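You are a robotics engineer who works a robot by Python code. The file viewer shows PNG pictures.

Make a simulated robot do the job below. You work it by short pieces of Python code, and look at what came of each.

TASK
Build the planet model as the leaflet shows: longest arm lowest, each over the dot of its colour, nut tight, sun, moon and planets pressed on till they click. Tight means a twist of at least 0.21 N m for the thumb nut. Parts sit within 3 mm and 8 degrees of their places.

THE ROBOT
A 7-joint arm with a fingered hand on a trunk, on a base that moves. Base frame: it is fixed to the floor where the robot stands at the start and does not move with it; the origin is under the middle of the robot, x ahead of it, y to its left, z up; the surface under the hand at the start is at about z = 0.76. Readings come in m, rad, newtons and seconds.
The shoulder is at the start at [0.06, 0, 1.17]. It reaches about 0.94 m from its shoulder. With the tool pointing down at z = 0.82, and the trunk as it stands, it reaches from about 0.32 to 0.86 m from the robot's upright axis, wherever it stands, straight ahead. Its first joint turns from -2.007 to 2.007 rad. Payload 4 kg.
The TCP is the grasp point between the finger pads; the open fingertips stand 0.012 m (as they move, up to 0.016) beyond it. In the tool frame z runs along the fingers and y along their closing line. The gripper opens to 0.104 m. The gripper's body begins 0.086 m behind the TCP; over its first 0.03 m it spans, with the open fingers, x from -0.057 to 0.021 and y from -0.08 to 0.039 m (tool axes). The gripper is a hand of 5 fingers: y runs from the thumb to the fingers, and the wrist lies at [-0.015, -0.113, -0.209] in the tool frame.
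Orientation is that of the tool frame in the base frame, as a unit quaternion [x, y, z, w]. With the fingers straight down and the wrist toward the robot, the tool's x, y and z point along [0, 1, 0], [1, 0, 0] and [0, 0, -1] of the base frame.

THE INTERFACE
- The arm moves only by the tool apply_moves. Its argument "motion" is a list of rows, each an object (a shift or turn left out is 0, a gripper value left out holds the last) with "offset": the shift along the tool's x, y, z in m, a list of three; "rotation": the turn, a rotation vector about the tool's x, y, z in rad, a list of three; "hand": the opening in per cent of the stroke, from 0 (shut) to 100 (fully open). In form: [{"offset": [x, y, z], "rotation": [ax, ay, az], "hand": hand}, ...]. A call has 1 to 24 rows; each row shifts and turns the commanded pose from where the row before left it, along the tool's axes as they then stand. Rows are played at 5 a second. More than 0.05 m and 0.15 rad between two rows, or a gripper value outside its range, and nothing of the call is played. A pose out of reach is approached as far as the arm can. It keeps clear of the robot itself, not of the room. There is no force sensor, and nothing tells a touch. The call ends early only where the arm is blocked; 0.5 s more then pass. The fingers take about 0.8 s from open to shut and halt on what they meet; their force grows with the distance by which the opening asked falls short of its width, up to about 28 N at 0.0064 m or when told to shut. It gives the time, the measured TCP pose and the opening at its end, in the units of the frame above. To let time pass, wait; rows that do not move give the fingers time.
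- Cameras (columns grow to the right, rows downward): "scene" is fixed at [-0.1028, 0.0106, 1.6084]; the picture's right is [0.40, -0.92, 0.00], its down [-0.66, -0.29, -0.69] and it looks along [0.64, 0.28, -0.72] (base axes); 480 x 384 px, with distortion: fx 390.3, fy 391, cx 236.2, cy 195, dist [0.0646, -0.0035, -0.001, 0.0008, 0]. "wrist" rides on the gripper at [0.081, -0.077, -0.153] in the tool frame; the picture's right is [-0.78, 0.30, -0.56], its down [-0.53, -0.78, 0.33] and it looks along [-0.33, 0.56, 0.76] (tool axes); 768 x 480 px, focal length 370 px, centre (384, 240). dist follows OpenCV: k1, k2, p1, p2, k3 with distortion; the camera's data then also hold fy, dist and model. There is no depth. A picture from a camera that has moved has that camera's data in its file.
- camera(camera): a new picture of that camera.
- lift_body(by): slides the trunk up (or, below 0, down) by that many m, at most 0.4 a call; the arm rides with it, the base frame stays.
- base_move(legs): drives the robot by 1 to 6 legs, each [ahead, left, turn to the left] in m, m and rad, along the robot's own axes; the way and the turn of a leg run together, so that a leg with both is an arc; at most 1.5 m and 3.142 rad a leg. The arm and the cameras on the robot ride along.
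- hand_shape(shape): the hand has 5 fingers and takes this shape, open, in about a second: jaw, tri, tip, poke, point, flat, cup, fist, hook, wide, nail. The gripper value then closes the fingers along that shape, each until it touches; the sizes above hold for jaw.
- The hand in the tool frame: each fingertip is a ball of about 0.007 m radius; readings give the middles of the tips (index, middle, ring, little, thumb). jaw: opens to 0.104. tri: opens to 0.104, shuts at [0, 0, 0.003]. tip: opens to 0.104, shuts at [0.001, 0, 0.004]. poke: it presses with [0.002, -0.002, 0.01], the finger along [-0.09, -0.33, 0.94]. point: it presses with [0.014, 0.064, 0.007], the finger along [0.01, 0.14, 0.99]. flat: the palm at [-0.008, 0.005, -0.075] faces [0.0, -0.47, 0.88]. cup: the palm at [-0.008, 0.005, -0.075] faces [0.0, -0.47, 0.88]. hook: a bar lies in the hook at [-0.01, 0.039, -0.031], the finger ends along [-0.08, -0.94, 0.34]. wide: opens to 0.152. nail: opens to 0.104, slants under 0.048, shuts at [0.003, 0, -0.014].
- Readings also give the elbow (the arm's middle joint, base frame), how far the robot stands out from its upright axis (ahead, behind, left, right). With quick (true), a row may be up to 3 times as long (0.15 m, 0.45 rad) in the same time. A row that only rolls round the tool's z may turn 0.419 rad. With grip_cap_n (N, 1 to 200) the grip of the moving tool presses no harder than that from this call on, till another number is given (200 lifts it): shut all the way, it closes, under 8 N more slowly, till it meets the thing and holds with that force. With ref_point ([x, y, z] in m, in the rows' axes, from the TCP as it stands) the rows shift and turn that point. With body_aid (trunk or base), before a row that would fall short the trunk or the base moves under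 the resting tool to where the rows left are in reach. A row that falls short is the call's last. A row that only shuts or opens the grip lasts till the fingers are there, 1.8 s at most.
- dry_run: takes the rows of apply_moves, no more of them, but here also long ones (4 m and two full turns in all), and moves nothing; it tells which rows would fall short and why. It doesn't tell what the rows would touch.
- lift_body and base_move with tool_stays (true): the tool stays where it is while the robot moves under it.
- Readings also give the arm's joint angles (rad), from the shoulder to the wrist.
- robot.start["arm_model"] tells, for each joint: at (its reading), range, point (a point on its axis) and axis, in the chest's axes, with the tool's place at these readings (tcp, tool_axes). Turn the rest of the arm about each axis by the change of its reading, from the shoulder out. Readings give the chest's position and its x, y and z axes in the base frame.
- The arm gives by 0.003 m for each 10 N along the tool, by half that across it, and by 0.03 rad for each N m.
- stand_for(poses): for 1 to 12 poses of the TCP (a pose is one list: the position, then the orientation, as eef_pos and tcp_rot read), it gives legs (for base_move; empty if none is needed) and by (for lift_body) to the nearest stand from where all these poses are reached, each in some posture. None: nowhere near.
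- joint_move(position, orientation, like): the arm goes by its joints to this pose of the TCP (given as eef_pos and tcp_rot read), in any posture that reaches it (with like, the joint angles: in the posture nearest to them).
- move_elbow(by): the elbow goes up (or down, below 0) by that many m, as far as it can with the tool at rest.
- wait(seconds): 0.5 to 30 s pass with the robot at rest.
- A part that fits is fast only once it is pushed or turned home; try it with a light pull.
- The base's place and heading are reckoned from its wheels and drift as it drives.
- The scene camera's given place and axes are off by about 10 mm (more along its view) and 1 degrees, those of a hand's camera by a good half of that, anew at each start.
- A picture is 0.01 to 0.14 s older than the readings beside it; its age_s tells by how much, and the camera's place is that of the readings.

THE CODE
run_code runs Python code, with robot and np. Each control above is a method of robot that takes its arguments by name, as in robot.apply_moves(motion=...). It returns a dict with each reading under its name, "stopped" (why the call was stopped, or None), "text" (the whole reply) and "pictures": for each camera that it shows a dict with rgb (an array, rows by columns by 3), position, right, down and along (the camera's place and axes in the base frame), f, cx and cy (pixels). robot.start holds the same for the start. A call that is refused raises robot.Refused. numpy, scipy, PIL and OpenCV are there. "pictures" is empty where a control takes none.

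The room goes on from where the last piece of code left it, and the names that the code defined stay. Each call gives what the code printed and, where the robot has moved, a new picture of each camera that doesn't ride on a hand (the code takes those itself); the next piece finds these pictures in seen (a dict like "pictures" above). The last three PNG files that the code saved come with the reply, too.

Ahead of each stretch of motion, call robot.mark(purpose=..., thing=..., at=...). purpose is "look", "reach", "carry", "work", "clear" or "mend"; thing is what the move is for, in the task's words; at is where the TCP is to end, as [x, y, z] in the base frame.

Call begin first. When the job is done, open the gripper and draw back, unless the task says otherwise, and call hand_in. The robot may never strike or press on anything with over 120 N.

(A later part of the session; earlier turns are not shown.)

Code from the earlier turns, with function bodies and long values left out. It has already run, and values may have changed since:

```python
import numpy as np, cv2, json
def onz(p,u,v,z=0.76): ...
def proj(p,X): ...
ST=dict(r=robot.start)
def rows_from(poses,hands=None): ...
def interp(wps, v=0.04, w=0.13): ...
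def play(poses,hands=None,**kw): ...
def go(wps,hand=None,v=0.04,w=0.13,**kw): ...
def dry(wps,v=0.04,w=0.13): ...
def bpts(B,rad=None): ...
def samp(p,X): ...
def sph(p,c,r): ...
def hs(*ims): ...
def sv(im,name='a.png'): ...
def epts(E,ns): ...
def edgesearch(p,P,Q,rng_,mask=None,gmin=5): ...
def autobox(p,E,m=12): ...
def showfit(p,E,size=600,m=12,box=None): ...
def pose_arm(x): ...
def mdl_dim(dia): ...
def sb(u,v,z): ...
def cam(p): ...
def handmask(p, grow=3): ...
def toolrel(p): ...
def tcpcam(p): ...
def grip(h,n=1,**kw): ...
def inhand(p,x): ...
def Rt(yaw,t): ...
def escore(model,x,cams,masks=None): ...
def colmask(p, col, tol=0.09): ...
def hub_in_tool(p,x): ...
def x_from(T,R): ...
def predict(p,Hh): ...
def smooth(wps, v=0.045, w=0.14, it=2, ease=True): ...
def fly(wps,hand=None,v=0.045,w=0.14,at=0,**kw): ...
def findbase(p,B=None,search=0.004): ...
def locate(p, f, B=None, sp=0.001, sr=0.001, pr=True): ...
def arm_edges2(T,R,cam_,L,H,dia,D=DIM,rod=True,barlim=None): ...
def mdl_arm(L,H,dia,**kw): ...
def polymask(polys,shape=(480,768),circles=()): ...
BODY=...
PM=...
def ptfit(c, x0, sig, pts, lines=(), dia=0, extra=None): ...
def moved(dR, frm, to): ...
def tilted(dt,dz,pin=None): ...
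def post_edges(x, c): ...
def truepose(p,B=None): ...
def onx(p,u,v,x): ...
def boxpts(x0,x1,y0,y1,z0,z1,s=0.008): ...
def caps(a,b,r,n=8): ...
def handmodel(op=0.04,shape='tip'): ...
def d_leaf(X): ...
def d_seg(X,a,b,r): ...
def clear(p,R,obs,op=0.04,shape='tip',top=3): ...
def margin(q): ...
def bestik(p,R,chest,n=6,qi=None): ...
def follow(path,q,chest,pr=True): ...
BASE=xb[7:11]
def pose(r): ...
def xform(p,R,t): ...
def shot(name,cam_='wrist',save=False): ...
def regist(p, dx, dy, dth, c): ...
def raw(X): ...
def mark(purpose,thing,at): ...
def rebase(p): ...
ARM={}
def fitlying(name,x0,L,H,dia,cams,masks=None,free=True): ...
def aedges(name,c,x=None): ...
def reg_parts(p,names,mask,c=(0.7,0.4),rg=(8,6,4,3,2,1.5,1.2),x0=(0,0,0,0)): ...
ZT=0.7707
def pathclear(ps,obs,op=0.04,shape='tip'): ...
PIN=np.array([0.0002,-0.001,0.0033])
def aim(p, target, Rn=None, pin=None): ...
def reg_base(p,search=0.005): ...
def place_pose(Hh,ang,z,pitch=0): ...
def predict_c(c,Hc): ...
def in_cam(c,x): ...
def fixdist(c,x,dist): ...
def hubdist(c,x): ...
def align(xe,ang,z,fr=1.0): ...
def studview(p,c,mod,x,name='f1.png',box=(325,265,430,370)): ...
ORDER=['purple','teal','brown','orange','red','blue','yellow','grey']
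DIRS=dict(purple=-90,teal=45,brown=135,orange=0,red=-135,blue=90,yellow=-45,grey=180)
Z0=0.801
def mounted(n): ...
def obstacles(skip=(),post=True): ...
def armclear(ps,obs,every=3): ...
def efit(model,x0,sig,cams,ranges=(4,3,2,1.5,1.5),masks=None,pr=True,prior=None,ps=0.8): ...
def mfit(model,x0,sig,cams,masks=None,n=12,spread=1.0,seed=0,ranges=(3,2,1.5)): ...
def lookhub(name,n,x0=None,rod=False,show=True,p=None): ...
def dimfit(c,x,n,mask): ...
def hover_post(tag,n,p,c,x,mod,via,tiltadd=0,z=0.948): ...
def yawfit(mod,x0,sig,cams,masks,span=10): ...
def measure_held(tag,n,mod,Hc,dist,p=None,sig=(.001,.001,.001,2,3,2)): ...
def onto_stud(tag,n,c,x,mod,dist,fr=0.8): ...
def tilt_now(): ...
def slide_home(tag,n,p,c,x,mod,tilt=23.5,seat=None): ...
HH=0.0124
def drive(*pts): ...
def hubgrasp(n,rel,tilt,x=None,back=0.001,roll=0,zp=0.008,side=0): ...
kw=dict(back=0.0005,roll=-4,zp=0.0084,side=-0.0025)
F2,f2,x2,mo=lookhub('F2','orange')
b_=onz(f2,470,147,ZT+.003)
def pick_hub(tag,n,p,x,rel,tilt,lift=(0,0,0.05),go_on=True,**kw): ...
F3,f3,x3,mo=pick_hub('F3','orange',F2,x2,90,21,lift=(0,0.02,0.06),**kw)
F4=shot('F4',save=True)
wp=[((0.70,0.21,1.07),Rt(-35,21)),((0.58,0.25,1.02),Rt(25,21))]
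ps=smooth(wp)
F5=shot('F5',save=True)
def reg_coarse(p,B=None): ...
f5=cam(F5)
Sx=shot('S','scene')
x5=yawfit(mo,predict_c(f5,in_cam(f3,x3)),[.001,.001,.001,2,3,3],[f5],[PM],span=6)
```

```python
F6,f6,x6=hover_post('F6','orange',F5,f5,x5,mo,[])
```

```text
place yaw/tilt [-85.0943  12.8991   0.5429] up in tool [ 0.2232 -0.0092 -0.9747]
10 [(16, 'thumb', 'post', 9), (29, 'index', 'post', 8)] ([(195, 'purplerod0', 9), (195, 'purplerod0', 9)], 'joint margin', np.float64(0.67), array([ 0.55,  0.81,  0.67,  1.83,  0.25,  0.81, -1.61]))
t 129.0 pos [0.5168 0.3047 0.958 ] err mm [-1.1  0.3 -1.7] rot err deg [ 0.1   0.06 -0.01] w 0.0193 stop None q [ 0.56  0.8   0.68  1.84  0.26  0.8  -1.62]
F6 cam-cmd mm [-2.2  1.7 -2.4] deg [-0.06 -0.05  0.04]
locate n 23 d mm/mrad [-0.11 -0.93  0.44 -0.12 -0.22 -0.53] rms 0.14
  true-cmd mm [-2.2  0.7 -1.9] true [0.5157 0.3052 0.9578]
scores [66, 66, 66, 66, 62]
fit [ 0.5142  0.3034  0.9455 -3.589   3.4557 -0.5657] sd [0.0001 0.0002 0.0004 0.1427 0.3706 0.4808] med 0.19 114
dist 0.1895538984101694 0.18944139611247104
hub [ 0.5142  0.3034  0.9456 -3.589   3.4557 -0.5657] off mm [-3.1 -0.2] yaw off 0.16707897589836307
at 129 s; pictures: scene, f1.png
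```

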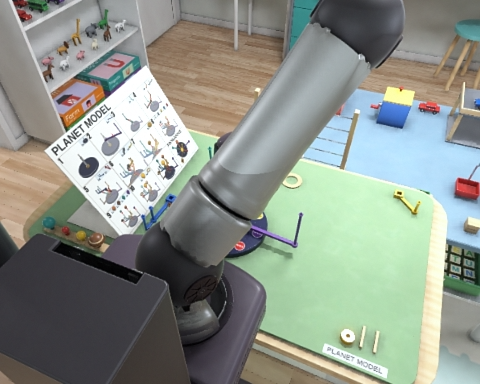

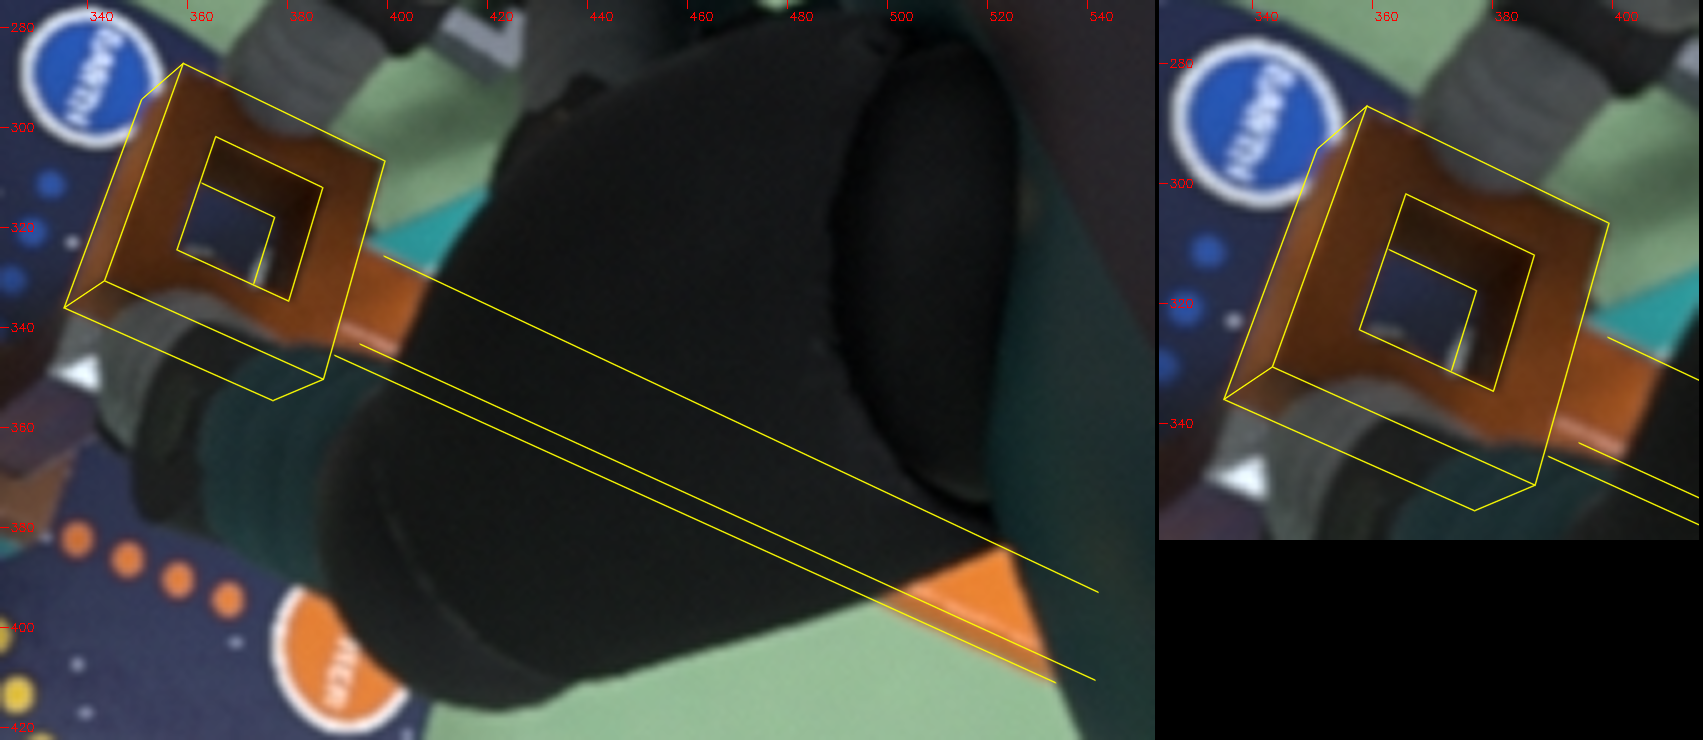

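```python
xx=x6.copy();xx[0]+=0.0008
F7,f7,x7=onto_stud('F7','orange',f6,xx,mo,0.1895,fr=1.0)
```

```text
t 130.5 pos [0.5182 0.3057 0.9349] err mm [-1.1  1.2 -1.4] rot err deg [ 0.06 -0.04  0.14] w 0.0196 stop None q [ 0.58  0.85  0.69  1.87  0.25  0.7  -1.68]
F7 cam-cmd mm [-0.5  1.4 -1.8] deg [-0.03  0.05  0.21]
locate n 23 d mm/mrad [ 0.43 -0.26  0.37  0.13 -0.47 -1.25] rms 0.17
  true-cmd mm [ 0.1  1.1 -1.3] true [0.5195 0.3056 0.9349]
scores [63, 63, 63, 58, 57]
fit [ 0.5189  0.3039  0.9224 -3.7851 -0.2011 -0.6696] sd [0.0001 0.0001 0.0002 0.1644 0.419  0.5469] med 0.19 110
dist 0.1897462360104411 0.1895
hub [ 0.5188  0.3038  0.9226 -3.7851 -0.2011 -0.6696] off mm [1.5 0.3] yaw off -0.02898976536729947
at 131 s; pictures: scene, f1.png, f2.png
```

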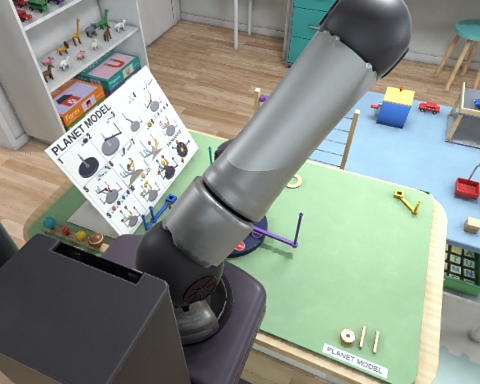

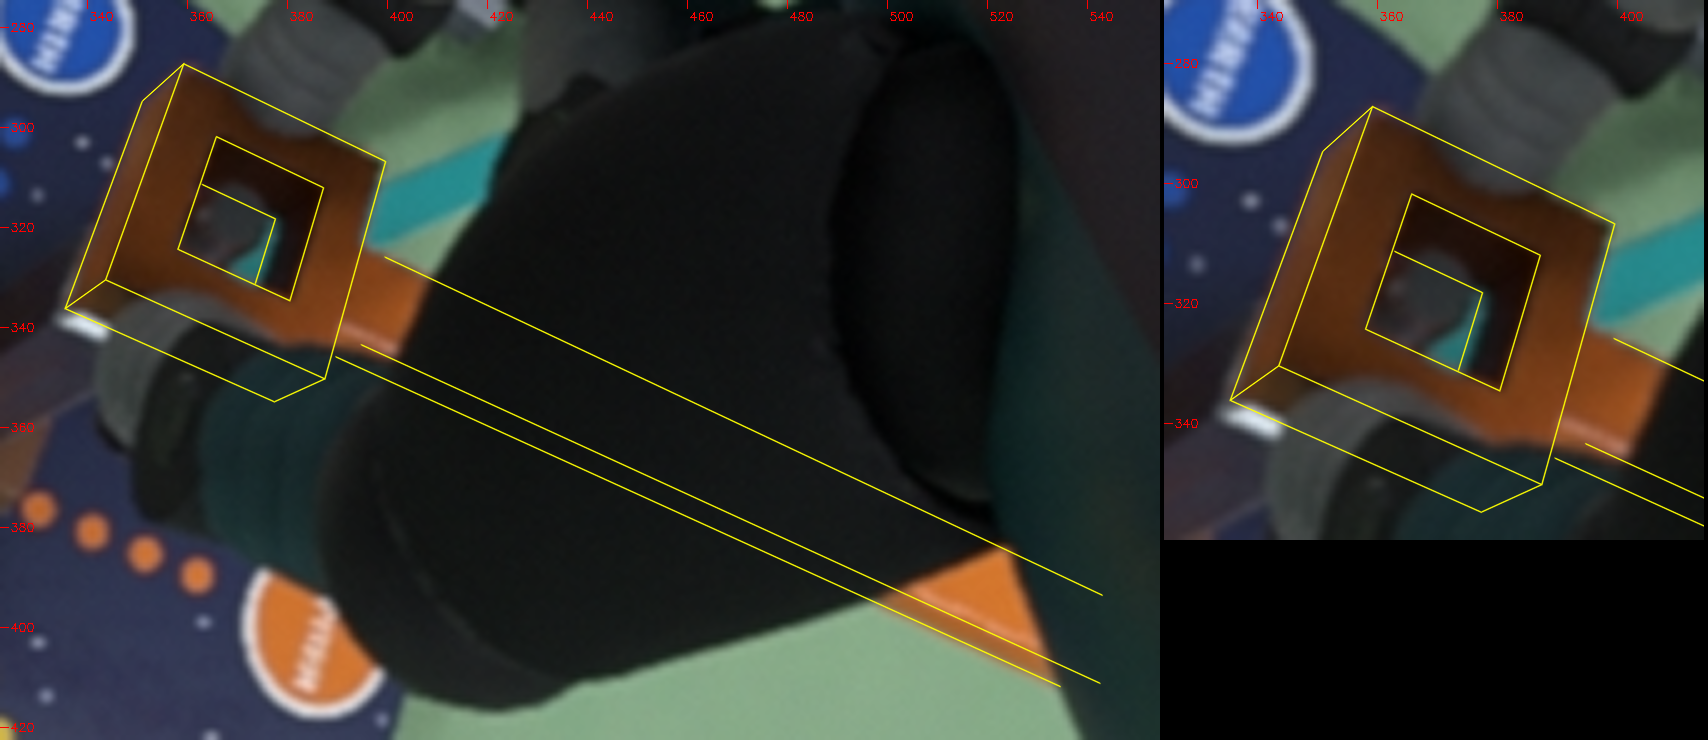

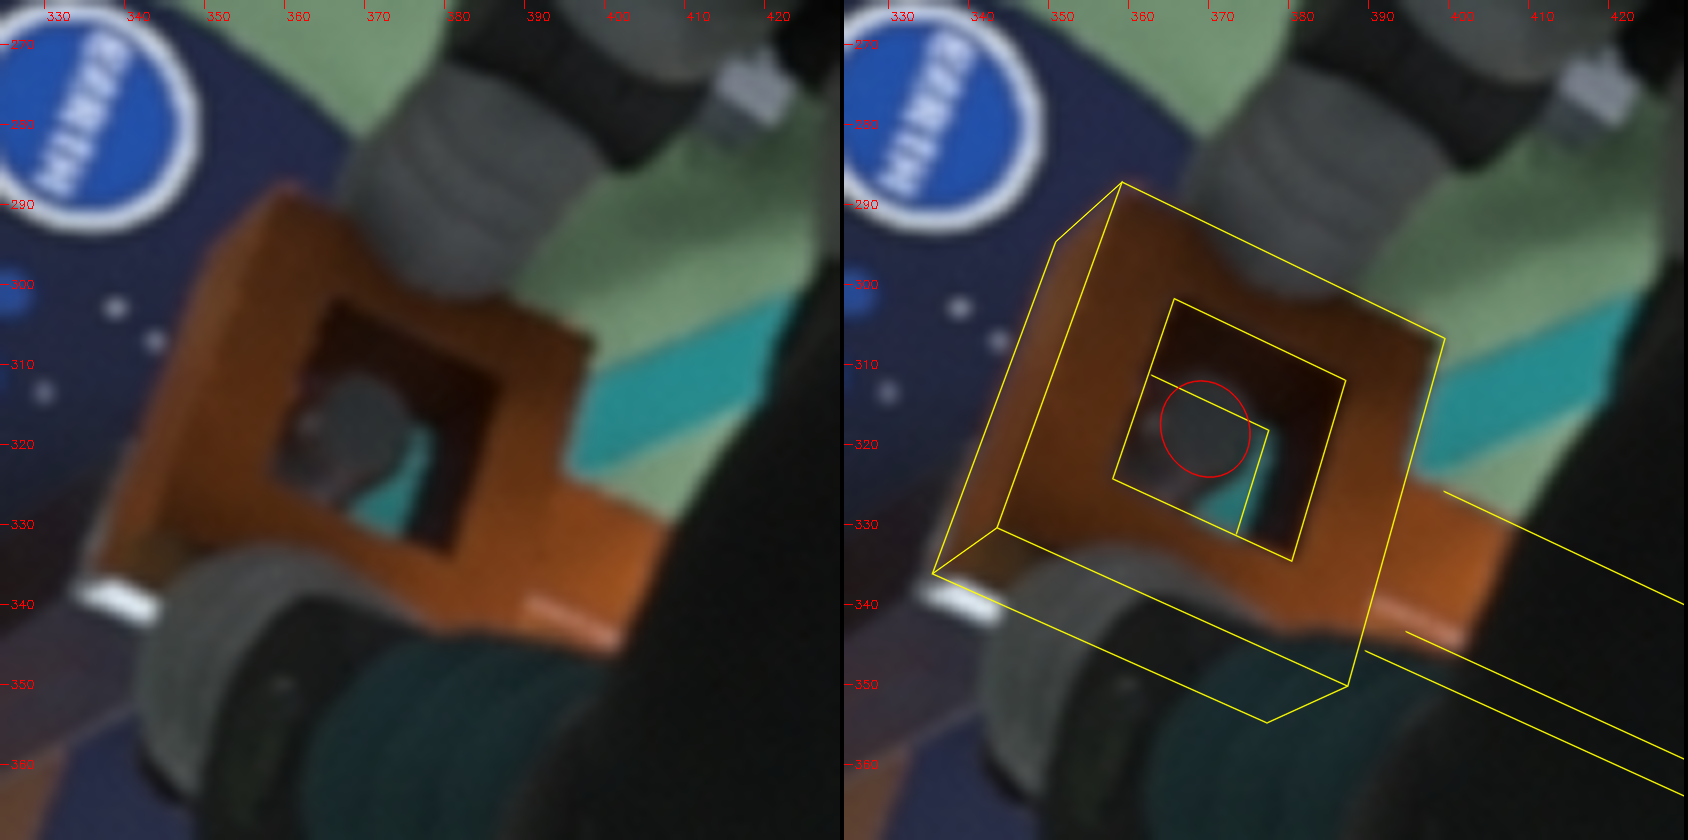

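```python
xx=x7.copy()
def slide_home(tag,n,p,c,x,mod,tilt=23.5,seat=None,gain=0.7):
    d=np.r_[(BASE[:2]-x[:2])*gain,0];Hc=in_cam(c,x);k=ORDER.index(n);seat=seat or Z0+0.0004+0.0124*k
    z1=max(0.886,seat+0.004);e0=truepose(p)[1]-p['cp']
    go([(ST['p']+d+[0,0,-0.012],None,0.006),(ST['p']+d+[0,0,z1-x[2]],None,0.005)])
    p2=shot(tag+'a');c2,t2,_=truepose(p2);x2=predict_c(c2,Hc);x2f=efit(mod,x2,[.0006,.0006,.001,2,2,2],[c2],masks=[PM],ranges=(3,2,1.5));print('pred',x2)
    studview(p2,c2,mod,x2,'f2.png',box=(315,255,430,370))
    assert (t2-p2['cp']-e0)[2]<0.003 and abs(x2f[2]-x2[2])<0.0025,'not entered'
    dz=seat+0.002-x2[2];dd=np.r_[(BASE[:2]-x2[:2])*0.5,0]
    if dz<-0.003:
        dt=max(0,tilt-tilt_now()) if tilt else 0;s=max(dz,-0.018);p1,R1=tilted(dt,s);p1=p1+dd;go([(p1,R1,0.007),(p1+[0,0,dz-s],R1,0.011)] if dz<s else [(p1,R1,0.007)],w=0.06)
        p3=shot(tag+'b');c3,t3,_=truepose(p3)
    go([(ST['p']-[0,0,0.004 if dz<-0.003 else 0.004-dz],None,0.004)])
    p4=shot(tag+'c');c4,t4,_=truepose(p4)
    x4=efit(mod,np.r_[BASE[:2],seat,BASE[3]+DIRS[n],0,0],[.0002,.0002,.003,1,1,.5],[c4],masks=[PM]);sv(showfit(c4,mod(x4,c4['position']),1300),'f1.png')
    return p4,c4,x4
mounted('orange');print(clear(ST['p']-[0,0,0.084],tilted(23-tilt_now(),0)[1],obstacles(skip=['orange'],post=False),0.02));ARM['orange']['x']=None
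F8,f8,x8=slide_home('F8','orange',F7,f7,xx,mo,tilt=23)
```

```text
[(12, 'index', 'brownbar'), (23, 'index', 'tealbar'), (25, 'thumb', 'brownbar')]
locate n 23 d mm/mrad [ 0.43 -0.26  0.37  0.13 -0.47 -1.25] rms 0.17
  true-cmd mm [ 0.1  1.1 -1.3] true [0.5195 0.3056 0.9349]
t 132.7 pos [0.5176 0.3049 0.8997] err mm [-0.7  0.5  0. ] rot err deg [ 0.06 -0.16  0.14] w 0.0196 stop None q [ 0.56  0.94  0.66  1.86  0.22  0.63 -1.72]
F8a cam-cmd mm [-1.4  1.  -1.9] deg [-0.05 -0.12  0.12]
locate n 21 d mm/mrad [ 0.91 -0.47  1.26  0.46  0.06 -0.18] rms 0.17
  true-cmd mm [-0.5  0.6 -0.6] true [0.5178 0.305  0.8991]
fit [ 0.5169  0.3036  0.8869 -3.2953  1.0774 -0.092 ] sd [0.0001 0.0002 0.0003 0.1683 0.4083 0.6365] med 0.24 103
pred [ 0.5171  0.3032  0.8867 -3.8118 -0.3377 -0.6622]
t 134.6 pos [0.5194 0.304  0.8535] err mm [ 0.3 -0.5  0.2] rot err deg [-0.07 -0.24  0.06] w 0.0182 stop None q [ 0.46  1.13  0.56  1.64  0.2   0.84 -1.61]
F8b cam-cmd mm [-0.6  0.6 -0.1] deg [-0.19 -0.32  0.12]
locate n 13 d mm/mrad [ 0.24 -0.53 -0.27 -0.31 -0.03 -0.27] rms 0.13
  true-cmd mm [-0.3 -0.  -0.4] true [0.5188 0.3045 0.8528]
t 135.5 pos [0.5188 0.3055 0.8506] err mm [-0.3  1.   1.3] rot err deg [ 0.04 -0.24  0.03] w 0.0195 stop None q [ 0.46  1.13  0.56  1.63  0.2   0.84 -1.61]
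F8c cam-cmd mm [0.2 0.9 0.5] deg [-0.12 -0.3   0.21]
locate n 14 d mm/mrad [-0.49 -0.59  1.01 -0.02  0.31 -0.6 ] rms 0.13
  true-cmd mm [-0.3  0.3  1.5] true [0.5188 0.3048 0.8507]
fit [ 0.5172  0.3035  0.839  -3.9035 -0.4094  0.0882] sd [0.0001 0.0001 0.0003 0.1837 0.3761 0.2386] med 0.13 67
at 136 s; pictures: scene, f2.png, f1.png
```

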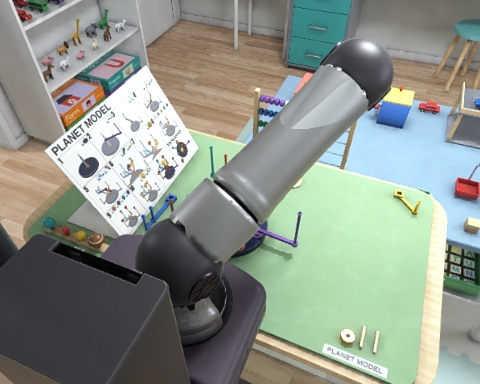

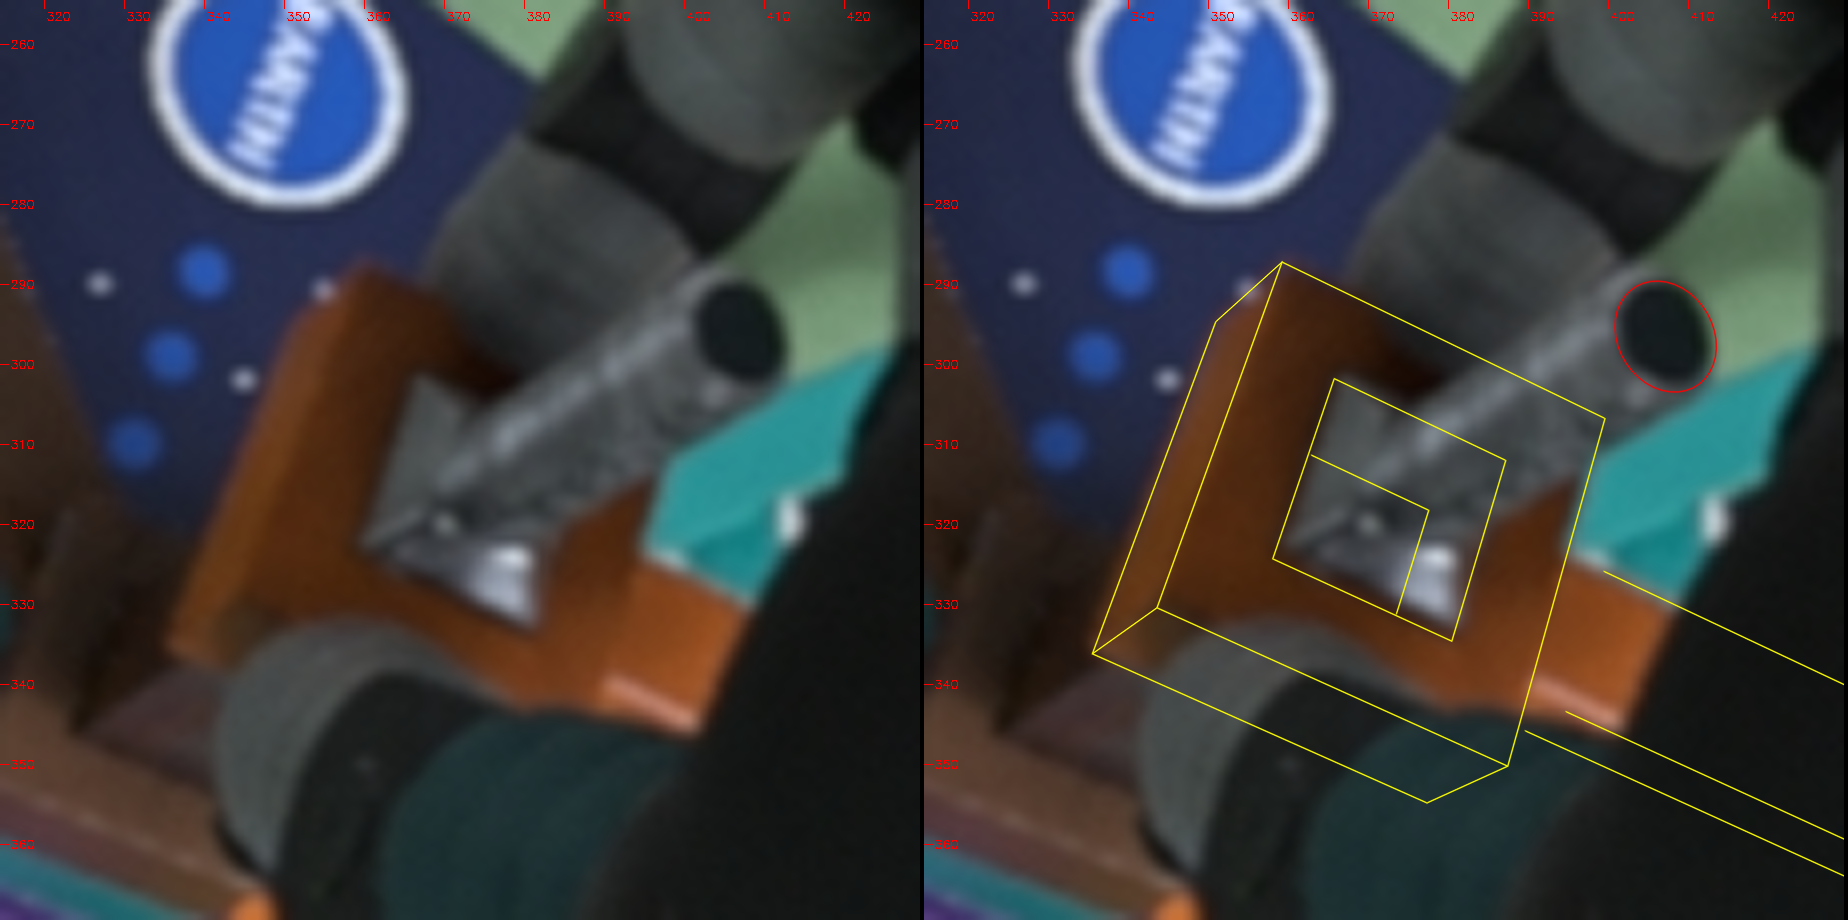

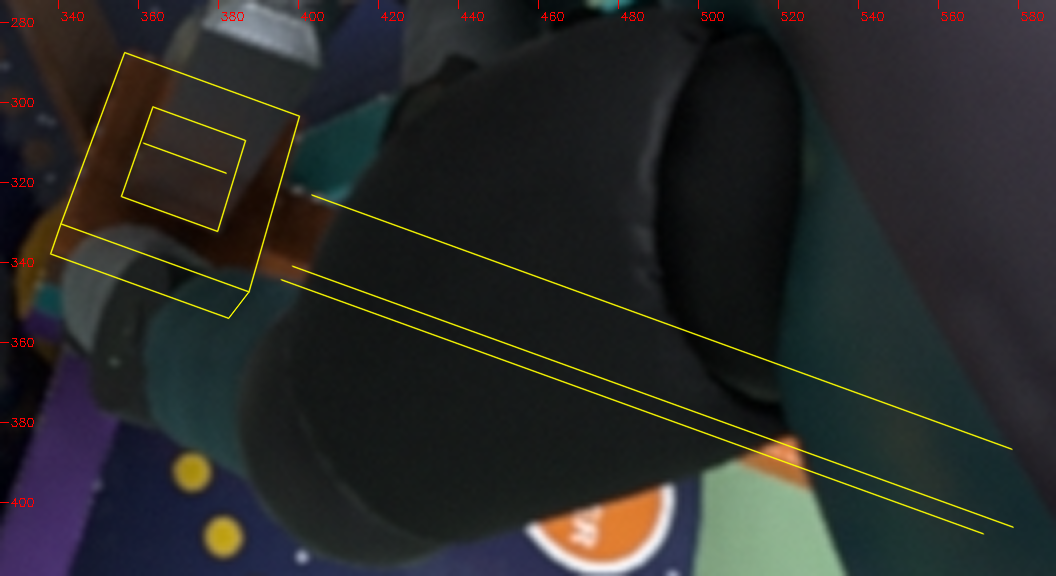

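```python
def leave_and_reach(prev,n,rel,tilt,via,op=38,upz=0.985,app=(0,0,0),**kw):
    mounted(prev);tg,Rg=hubgrasp(n,rel,tilt,**kw);pg=tg-Rg@PIN;app=np.array(app)
    wp=[(np.r_[ST['p'][:2],upz],None)]+[(a,(Rg if b is None else b)) for a,b in via]+[(pg+app*3+[0,0,0.075],Rg),(pg+app+[0,0,0.024],Rg)]
    ps=smooth(wp);ob=obstacles();ob.pop(n+'bar');cl=pathclear(ps[2:],ob);print(len(ps),cl,armclear(ps+[(pg,Rg)],ob),'at grasp',clear(pg,Rg,ob,0.036));assert cl[0][0]>3
    t=robot.dry_run(motion=rows_from(interp(wp+[(pg,Rg)],3,6)))['text'];assert t.startswith('every'),t
    mark('clear',prev+' arm',np.r_[ST['p'][:2],upz]);grip(op)
    mark('reach',n+' arm',pg);fly(wp)
leave_and_reach('orange','red',-135,15,[((0.72,0.33,0.98),Rt(50,17))])
G1,g1,x1,mr=lookhub('G1','red')
```

```text
13 [(24, 'thumb', 'post', 0), (44, 'thumb', 'orangerod0', 3)] ([(63, 'orangerod0', 13), (80, 'orangerod0', 12)], 'joint margin', np.float64(0.81), array([ 0.07,  1.48,  0.37,  0.85,  0.43,  0.43, -0.89])) at grasp [(63, 'cam', 'tealrod0'), (71, 'wrist', 'orangerod0'), (72, 'thumb', 'redrod0')]
t 137.0 pos [0.5204 0.3053 0.8493] err mm [1.3 0.8 0. ] rot err deg [-0.16 -0.37  0.19] w 0.041 stop None q [ 0.46  1.14  0.55  1.63  0.19  0.83 -1.61]
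t 140.2 pos [0.8139 0.3745 0.8051] err mm [-1.1  2.2 -0.1] rot err deg [-0.15  0.02  0.15] w 0.0407 stop None q [ 0.08  1.41  0.38  0.92  0.41  0.42 -0.87]
G1 cam-cmd mm [-0.7  2.4 -0.6] deg [-0.21  0.08  0.2 ]
scores [104, 103, 103, 103, 103]
fit [  0.8142   0.3742   0.7709 163.799   -0.0022  -0.    ] sd [0.0002 0.     0.0003 0.048  0.025  0.025 ] med 0.19 173
pinch-hub mm [-1.2  0.9 30.5]
at 140 s; pictures: scene, f1.png
```

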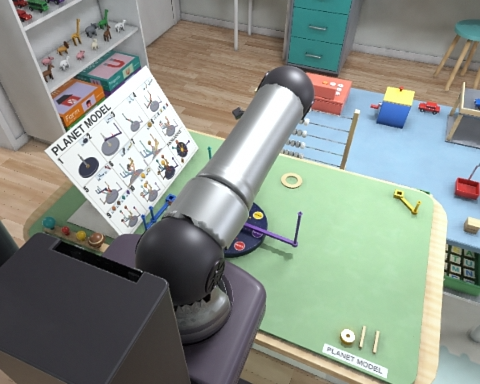

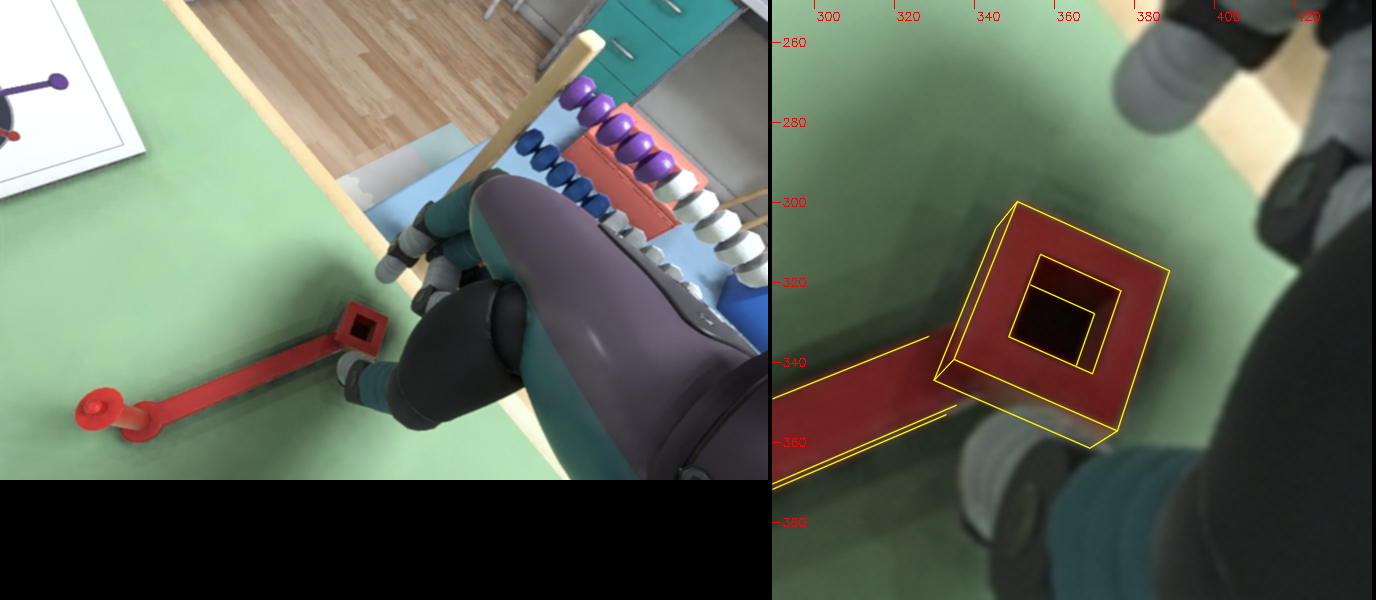

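```python
G2,g2,x2,mr=pick_hub('G2','red',G1,x1,-135,15,zp=0.0078,lift=(0,0,0.06))
G3,g3,x3=hover_post('G3','red',G2,g2,x2,mr,[((0.79,0.365,0.975),None),((0.65,0.33,0.985),Rt(58,15))])
```

```text
t 141.1 pos [0.816  0.373  0.7818] err mm [-0.7  2.5 -0.7] rot err deg [-0.15  0.02  0.28] w 0.0407 stop None q [ 0.08  1.47  0.39  0.86  0.41  0.42 -0.88]
G2a cam-cmd mm [-0.6  2.6 -1.3] deg [-0.17  0.08  0.37]
scores [123, 123, 123, 123, 122]
fit [  0.8132   0.375    0.7712 163.7864  -0.0034   0.0001] sd [0.0001 0.     0.0003 0.0392 0.025  0.0249] med 0.17 218
pinch-hub mm [ 1.6 -1.5  6.9]
left to go [-1.1  0.6  0.9] [[-0.0001, 0.0274, 0.004], [-0.0088, -0.0038, -0.0471], [-0.0249, -0.0074, -0.0549], [-0.0359, -0.0086, -0.0619], [0.0001, -0.0282, 0.0028]]
t 143.0 pos [0.8161 0.3731 0.7818] err mm [-0.6  2.6 -0.7] rot err deg [-0.15  0.02  0.28] w 0.0195 stop None q [ 0.08  1.47  0.39  0.86  0.41  0.42 -0.88]
[[0.0017, 0.0177, 0.0038], [-0.008, -0.0038, -0.0541], [-0.0245, -0.0067, -0.061], [-0.0365, -0.0083, -0.0668], [-0.0001, -0.0139, 0.0024]]
t 144.5 pos [0.8179 0.3721 0.8424] err mm [ 1.2  1.6 -0.1] rot err deg [-0.15  0.02  0.28] w 0.0195 stop None q [ 0.07  1.33  0.34  0.95  0.44  0.46 -0.85]
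G2b cam-cmd mm [-0.2  2.1  0.8] deg [-0.25  0.01  0.5 ]
scores [68, 68, 66, 65, 57]
fit [  0.8154   0.3757   0.8324 164.6653   3.5547   0.6267] sd [0.0002 0.0001 0.0003 0.0891 0.5339 0.497 ] med 0.29 123
in hand (array([0.0003, 0.0005, 0.0113]), array([-1.5443, -3.2624, -0.0194])) dist 0.18850320993388625 [[0.0017, 0.0177, 0.0038], [-0.0086, -0.0034, -0.0589], [-0.0255, -0.0046, -0.0655], [-0.0375, -0.0053, -0.0709], [0.0006, -0.0141, 0.0032]]
place yaw/tilt [-85.2483  17.7212   2.3303] up in tool [ 0.3044 -0.0387 -0.9518]
12 [(14, 'index', 'post', 11), (27, 'index', 'post', 10)] ([(121, 'orangerod0', 0), (176, 'tealrod0', 0)], 'joint margin', np.float64(0.9), array([ 0.49,  0.83,  0.61,  1.75,  0.24,  0.91, -1.56]))
t 147.4 pos [0.5209 0.303  0.9569] err mm [-0.1  0.8 -1.3] rot err deg [-0.16  0.15 -0.11] w 0.0195 stop None q [ 0.48  0.82  0.6   1.75  0.25  0.91 -1.56]
G3 cam-cmd mm [ 0.5  2.6 -1.4] deg [-0.16  0.03 -0.01]
locate n 16 d mm/mrad [-0.04 -1.6   0.59 -0.31 -0.27  0.25] rms 0.08
  true-cmd mm [ 0.5  1.  -0.8] true [0.5214 0.3032 0.9574]
scores [97, 95, 93, 77, 64]
fit [   0.5179    0.3054    0.9473 -137.8148   -0.0092    2.7102] sd [0.0001 0.0001 0.0004 0.0792 0.4078 0.352 ] med 0.17 160
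dist 0.1886618577559613 0.18850320993388625
hub [   0.5179    0.3053    0.9475 -137.8148   -0.0092    2.7102] off mm [0.6 1.8] yaw off 0.9412853371505321
at 147 s; pictures: scene, f1.png
```

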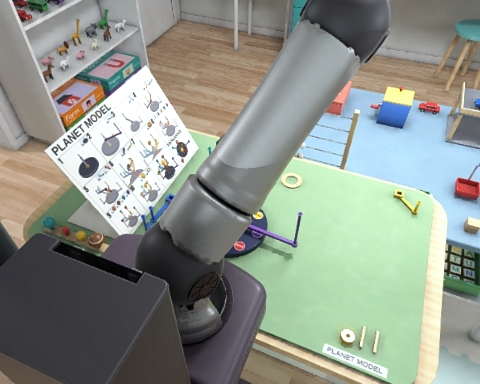

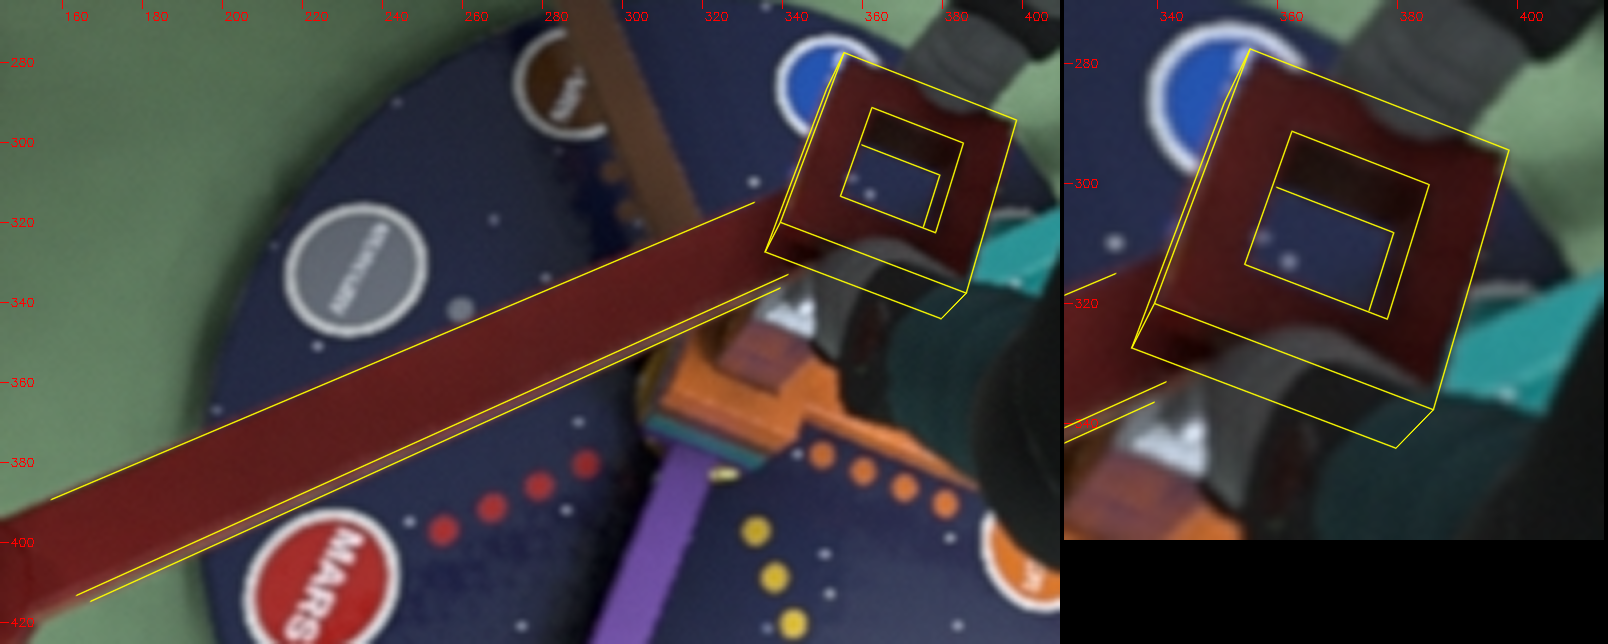

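```python
def pinchmask(p):
    ft=np.array(p['r']['fingertips']);c=cam(p);tp,tR=tcpcam(p)
    ui=proj(c,tp+tR@ft[0])-proj(c,tp+tR@[0,0.0142,0.004]);ut=proj(c,tp+tR@ft[4])-proj(c,tp+tR@[0,-0.017,0.003])
    return polymask([np.array(BODY)+[0,0],np.array([(342,340),(350,330),(365,328),(380,335),(400,336),(405,325),(400,400),(342,375)])+ut,np.array([(364,288),(372,298),(384,302),(394,297),(402,285),(420,260),(380,250)])+ui])
PM=pinchmask(G3)
xx=x3.copy();xx[:2]-=(x3[:2]-BASE[:2])*0.3
G4,g4,x4=onto_stud('G4','red',g3,xx,mr,0.1886,fr=0.8)
```

```text
t 148.7 pos [0.5211 0.3016 0.9317] err mm [ 0.3  1.1 -0.9] rot err deg [-0.15  0.04 -0.14] w 0.0195 stop None q [ 0.49  0.9   0.59  1.74  0.25  0.89 -1.59]
G4 cam-cmd mm [-0.5  0.4 -0.7] deg [-0.21 -0.09 -0.04]
locate n 14 d mm/mrad [-0.23 -0.26 -0.47  0.06 -0.2   0.54] rms 0.11
  true-cmd mm [-0.8  0.1 -1.2] true [0.5201 0.3007 0.9314]
scores [86, 86, 86, 86, 86]
fit [   0.5161    0.3029    0.9216 -138.459    -1.7238    0.9904] sd [0.0001 0.0001 0.0003 0.1021 0.4787 0.3778] med 0.17 156
dist 0.18845550924566556 0.1886
hub [   0.5161    0.303     0.9215 -138.459    -1.7238    0.9904] off mm [-1.2 -0.6] yaw off 0.29707259019997423
at 149 s; pictures: scene, f1.png, f2.png
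```

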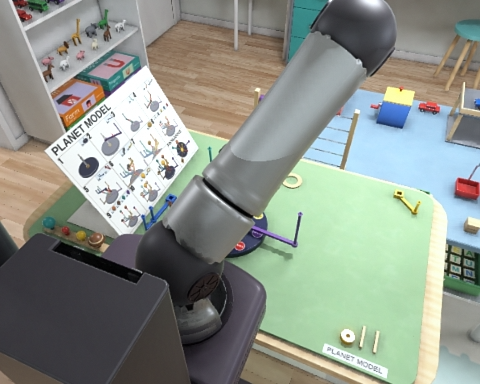

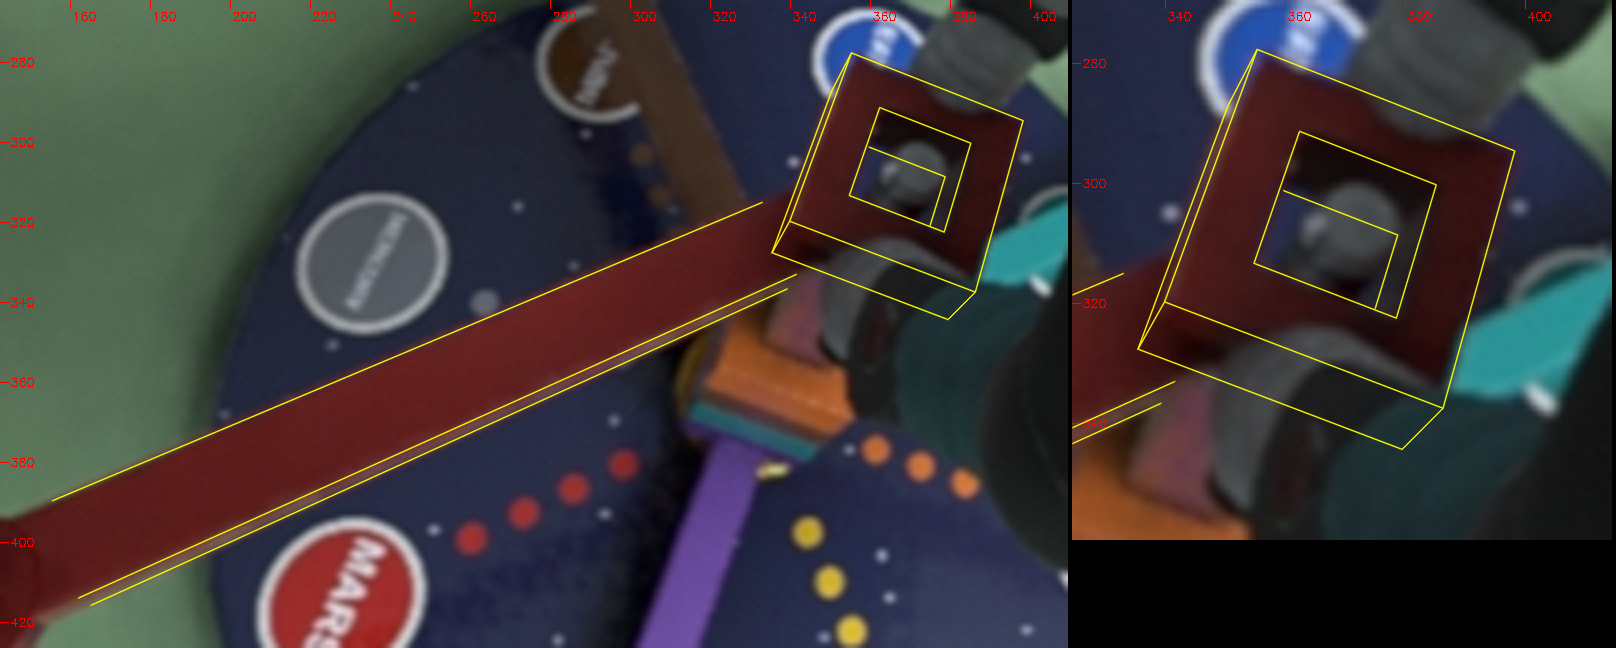

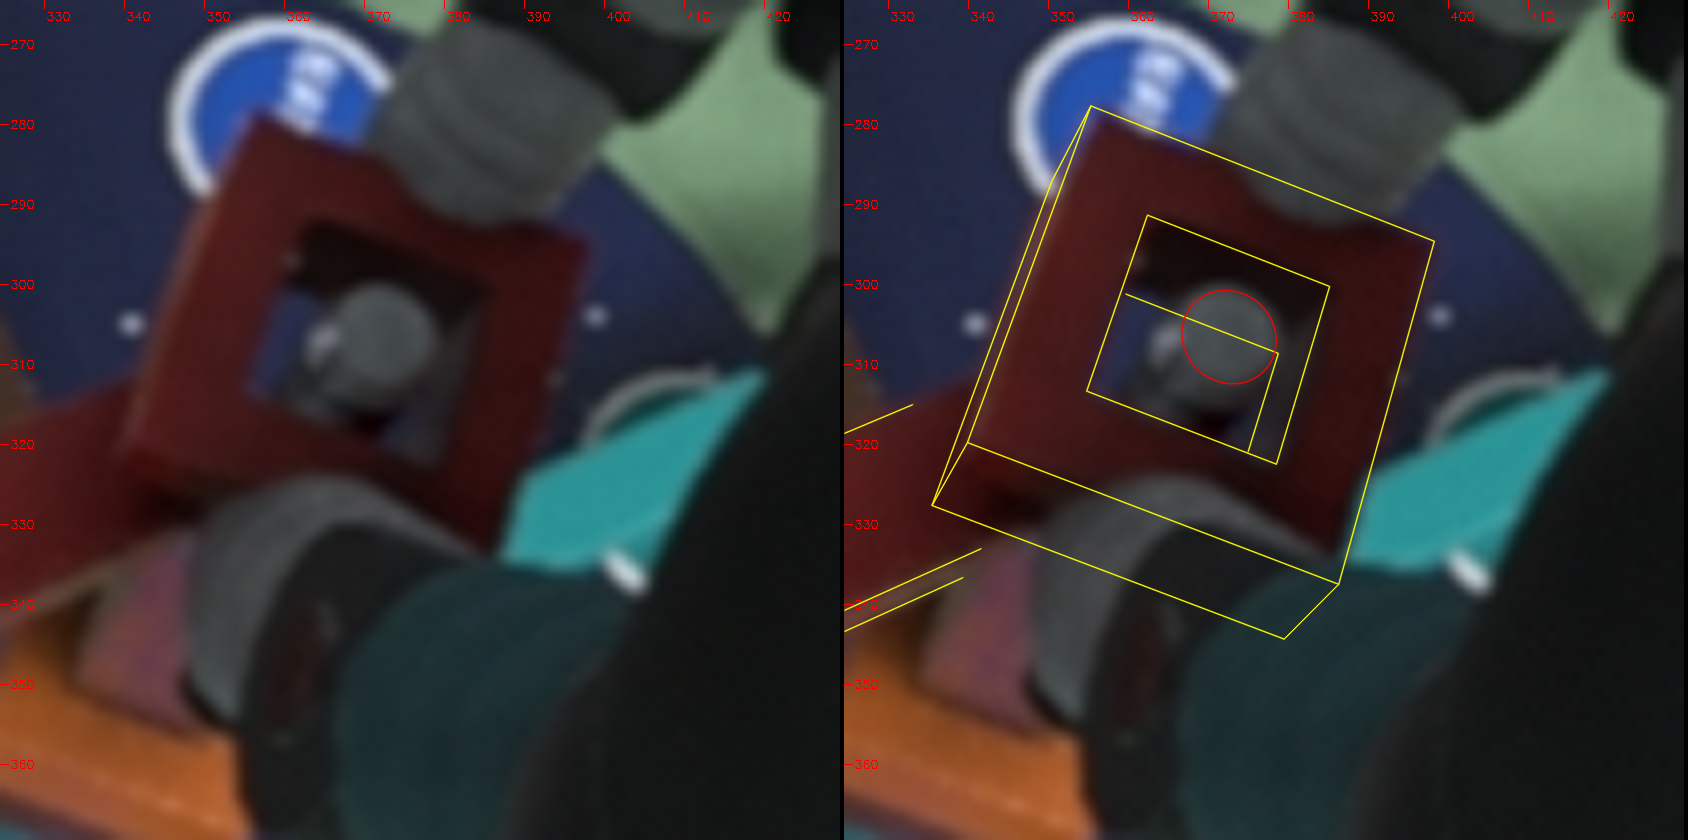

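```python
G5,g5,x5=slide_home('G5','red',G4,g4,x4,mr,tilt=None,seat=0.8514,gain=0.6)
mounted('red')
ob=obstacles();ob.pop('bluebar')
for rel in (-90,):
  for t in (0,12):
    for roll in (0,-5,-8):
        tg,Rg=hubgrasp('blue',rel,t,roll=roll,side=-0.0025,zp=0.0085);print('blue',rel,t,roll,clear(tg-Rg@PIN,Rg,ob,0.033))
xb_=ARM['blue']['x'].copy();mounted('blue');ob=obstacles();ob.pop('greybar');ARM['blue']['x']=xb_
for rel in (-90,90):
  for t in (-15,0,15):
    for roll in (0,-8):
        tg,Rg=hubgrasp('grey',rel,t,roll=roll,side=-0.0025,zp=0.0085);print('grey',rel,t,roll,clear(tg-Rg@PIN,Rg,ob,0.033))
```

```text
locate n 14 d mm/mrad [-0.23 -0.26 -0.47  0.06 -0.2   0.54] rms 0.11
  true-cmd mm [-0.8  0.1 -1.2] true [0.5201 0.3007 0.9314]
t 150.8 pos [0.5223 0.3024 0.8967] err mm [ 0.8  1.5 -0.4] rot err deg [-0.15  0.04 -0.14] w 0.0195 stop None q [ 0.47  0.99  0.57  1.71  0.23  0.83 -1.61]
G5a cam-cmd mm [-0.3 -0.5 -0.9] deg [-0.26 -0.02 -0.05]
locate n 12 d mm/mrad [-0.    0.71 -0.18  0.24 -0.19  0.63] rms 0.08
  true-cmd mm [-0.3  0.3 -1.1] true [0.5212 0.3012 0.896 ]
fit [   0.5168    0.3033    0.8861 -138.3745   -4.8437    0.8788] sd [0.0001 0.0001 0.0004 0.0906 0.4375 0.3667] med 0.2 175
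pred [   0.5173    0.3035    0.8861 -138.466    -1.8046    0.9789]
t 152.3 pos [0.5218 0.302  0.863 ] err mm [ 0.3  1.1 -1.4] rot err deg [-0.13  0.15 -0.03] w 0.0194 stop None q [ 0.46  1.07  0.55  1.69  0.21  0.79 -1.64]
G5b cam-cmd mm [ 0.6  2.1 -1.5] deg [-0.21 -0.01  0.16]
locate n 14 d mm/mrad [-0.7  -1.51  0.38 -0.17  0.19 -1.39] rms 0.09
  true-cmd mm [-0.   0.6 -1.1] true [0.5215 0.3015 0.8633]
t 152.7 pos [0.522  0.3022 0.8618] err mm [0.5 1.3 1.4] rot err deg [-0.13  0.04 -0.03] w 0.0195 stop None q [ 0.46  1.08  0.55  1.68  0.21  0.79 -1.64]
G5c cam-cmd mm [0.3 1.2 0.6] deg [-0.2  -0.09  0.14]
locate n 14 d mm/mrad [-0.45 -0.64  1.13  0.42  0.04 -1.16] rms 0.1
  true-cmd mm [-0.   0.6  1.7] true [0.5215 0.3016 0.8621]
fit [   0.517     0.3036    0.8521 -139.4917   -0.6973    0.2101] sd [0.0001 0.0001 0.0003 0.0878 0.4048 0.216 ] med 0.22 157
blue -90 0 0 [(-5, 'index', 'leaf'), (1, 'cam', 'brownrod0'), (7, 'thumb', 'greyrod0')]
blue -90 0 -5 [(-5, 'cam', 'brownrod0'), (-5, 'index', 'leaf'), (3, 'thumb', 'greyrod0')]
blue -90 0 -8 [(-5, 'cam', 'brownrod0'), (-4, 'index', 'leaf'), (1, 'thumb', 'greyrod0')]
blue -90 12 0 [(-5, 'index', 'leaf'), (2, 'thumb', 'greyrod0'), (6, 'curl', 'leaf')]
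blue -90 12 -5 [(-4, 'index', 'leaf'), (-2, 'thumb', 'greyrod0'), (7, 'wrist', 'tealrod0')]
blue -90 12 -8 [(-5, 'thumb', 'greyrod0'), (-4, 'index', 'leaf'), (10, 'wrist', 'tealrod0')]
grey -90 -15 0 [(0, 'curl', 'tealrod0'), (2, 'wrist', 'bluerod0'), (3, 'body', 'tealrod0')]
grey -90 -15 -8 [(-17, 'wrist', 'post'), (-2, 'curl', 'tealrod0'), (2, 'body', 'tealrod0')]
grey -90 0 0 [(-13, 'wrist', 'tealrod0'), (-1, 'body', 'tealrod0'), (0, 'curl', 'tealrod0')]
grey -90 0 -8 [(-5, 'thumb', 'tealbar'), (-2, 'body', 'tealrod0'), (-2, 'curl', 'tealbar')]
grey -90 15 0 [(-26, 'wrist', 'tealrod0'), (-9, 'thumb', 'tealbar'), (-5, 'wrist', 'orangerod0')]
grey -90 15 -8 [(-32, 'wrist', 'orangerod0'), (-14, 'thumb', 'tealbar'), (-11, 'wrist', 'tealrod0')]
grey 90 -15 0 [(-3, 'index', 'tealbar'), (-2, 'body', 'tealrod0'), (0, 'index', 'tealrod0')]
grey 90 -15 -8 [(-4, 'body', 'tealrod0'), (-4, 'index', 'tealrod0'), (1, 'index', 'tealbar')]
grey 90 0 0 [(5, 'index', 'tealbar'), (10, 'body', 'bluebar'), (11, 'body', 'bluerod1')]
grey 90 0 -8 [(-2, 'wrist', 'leaf'), (9, 'index', 'tealbar'), (11, 'body', 'bluebar')]
grey 90 15 0 [(-2, 'body', 'bluebar'), (-1, 'body', 'bluerod1'), (0, 'curl', 'greyrod0')]
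grey 90 15 -8 [(-16, 'wrist', 'leaf'), (-1, 'curl', 'greyrod0'), (1, 'body', 'bluerod1')]
at 153 s; pictures: scene, f2.png, f1.png
```

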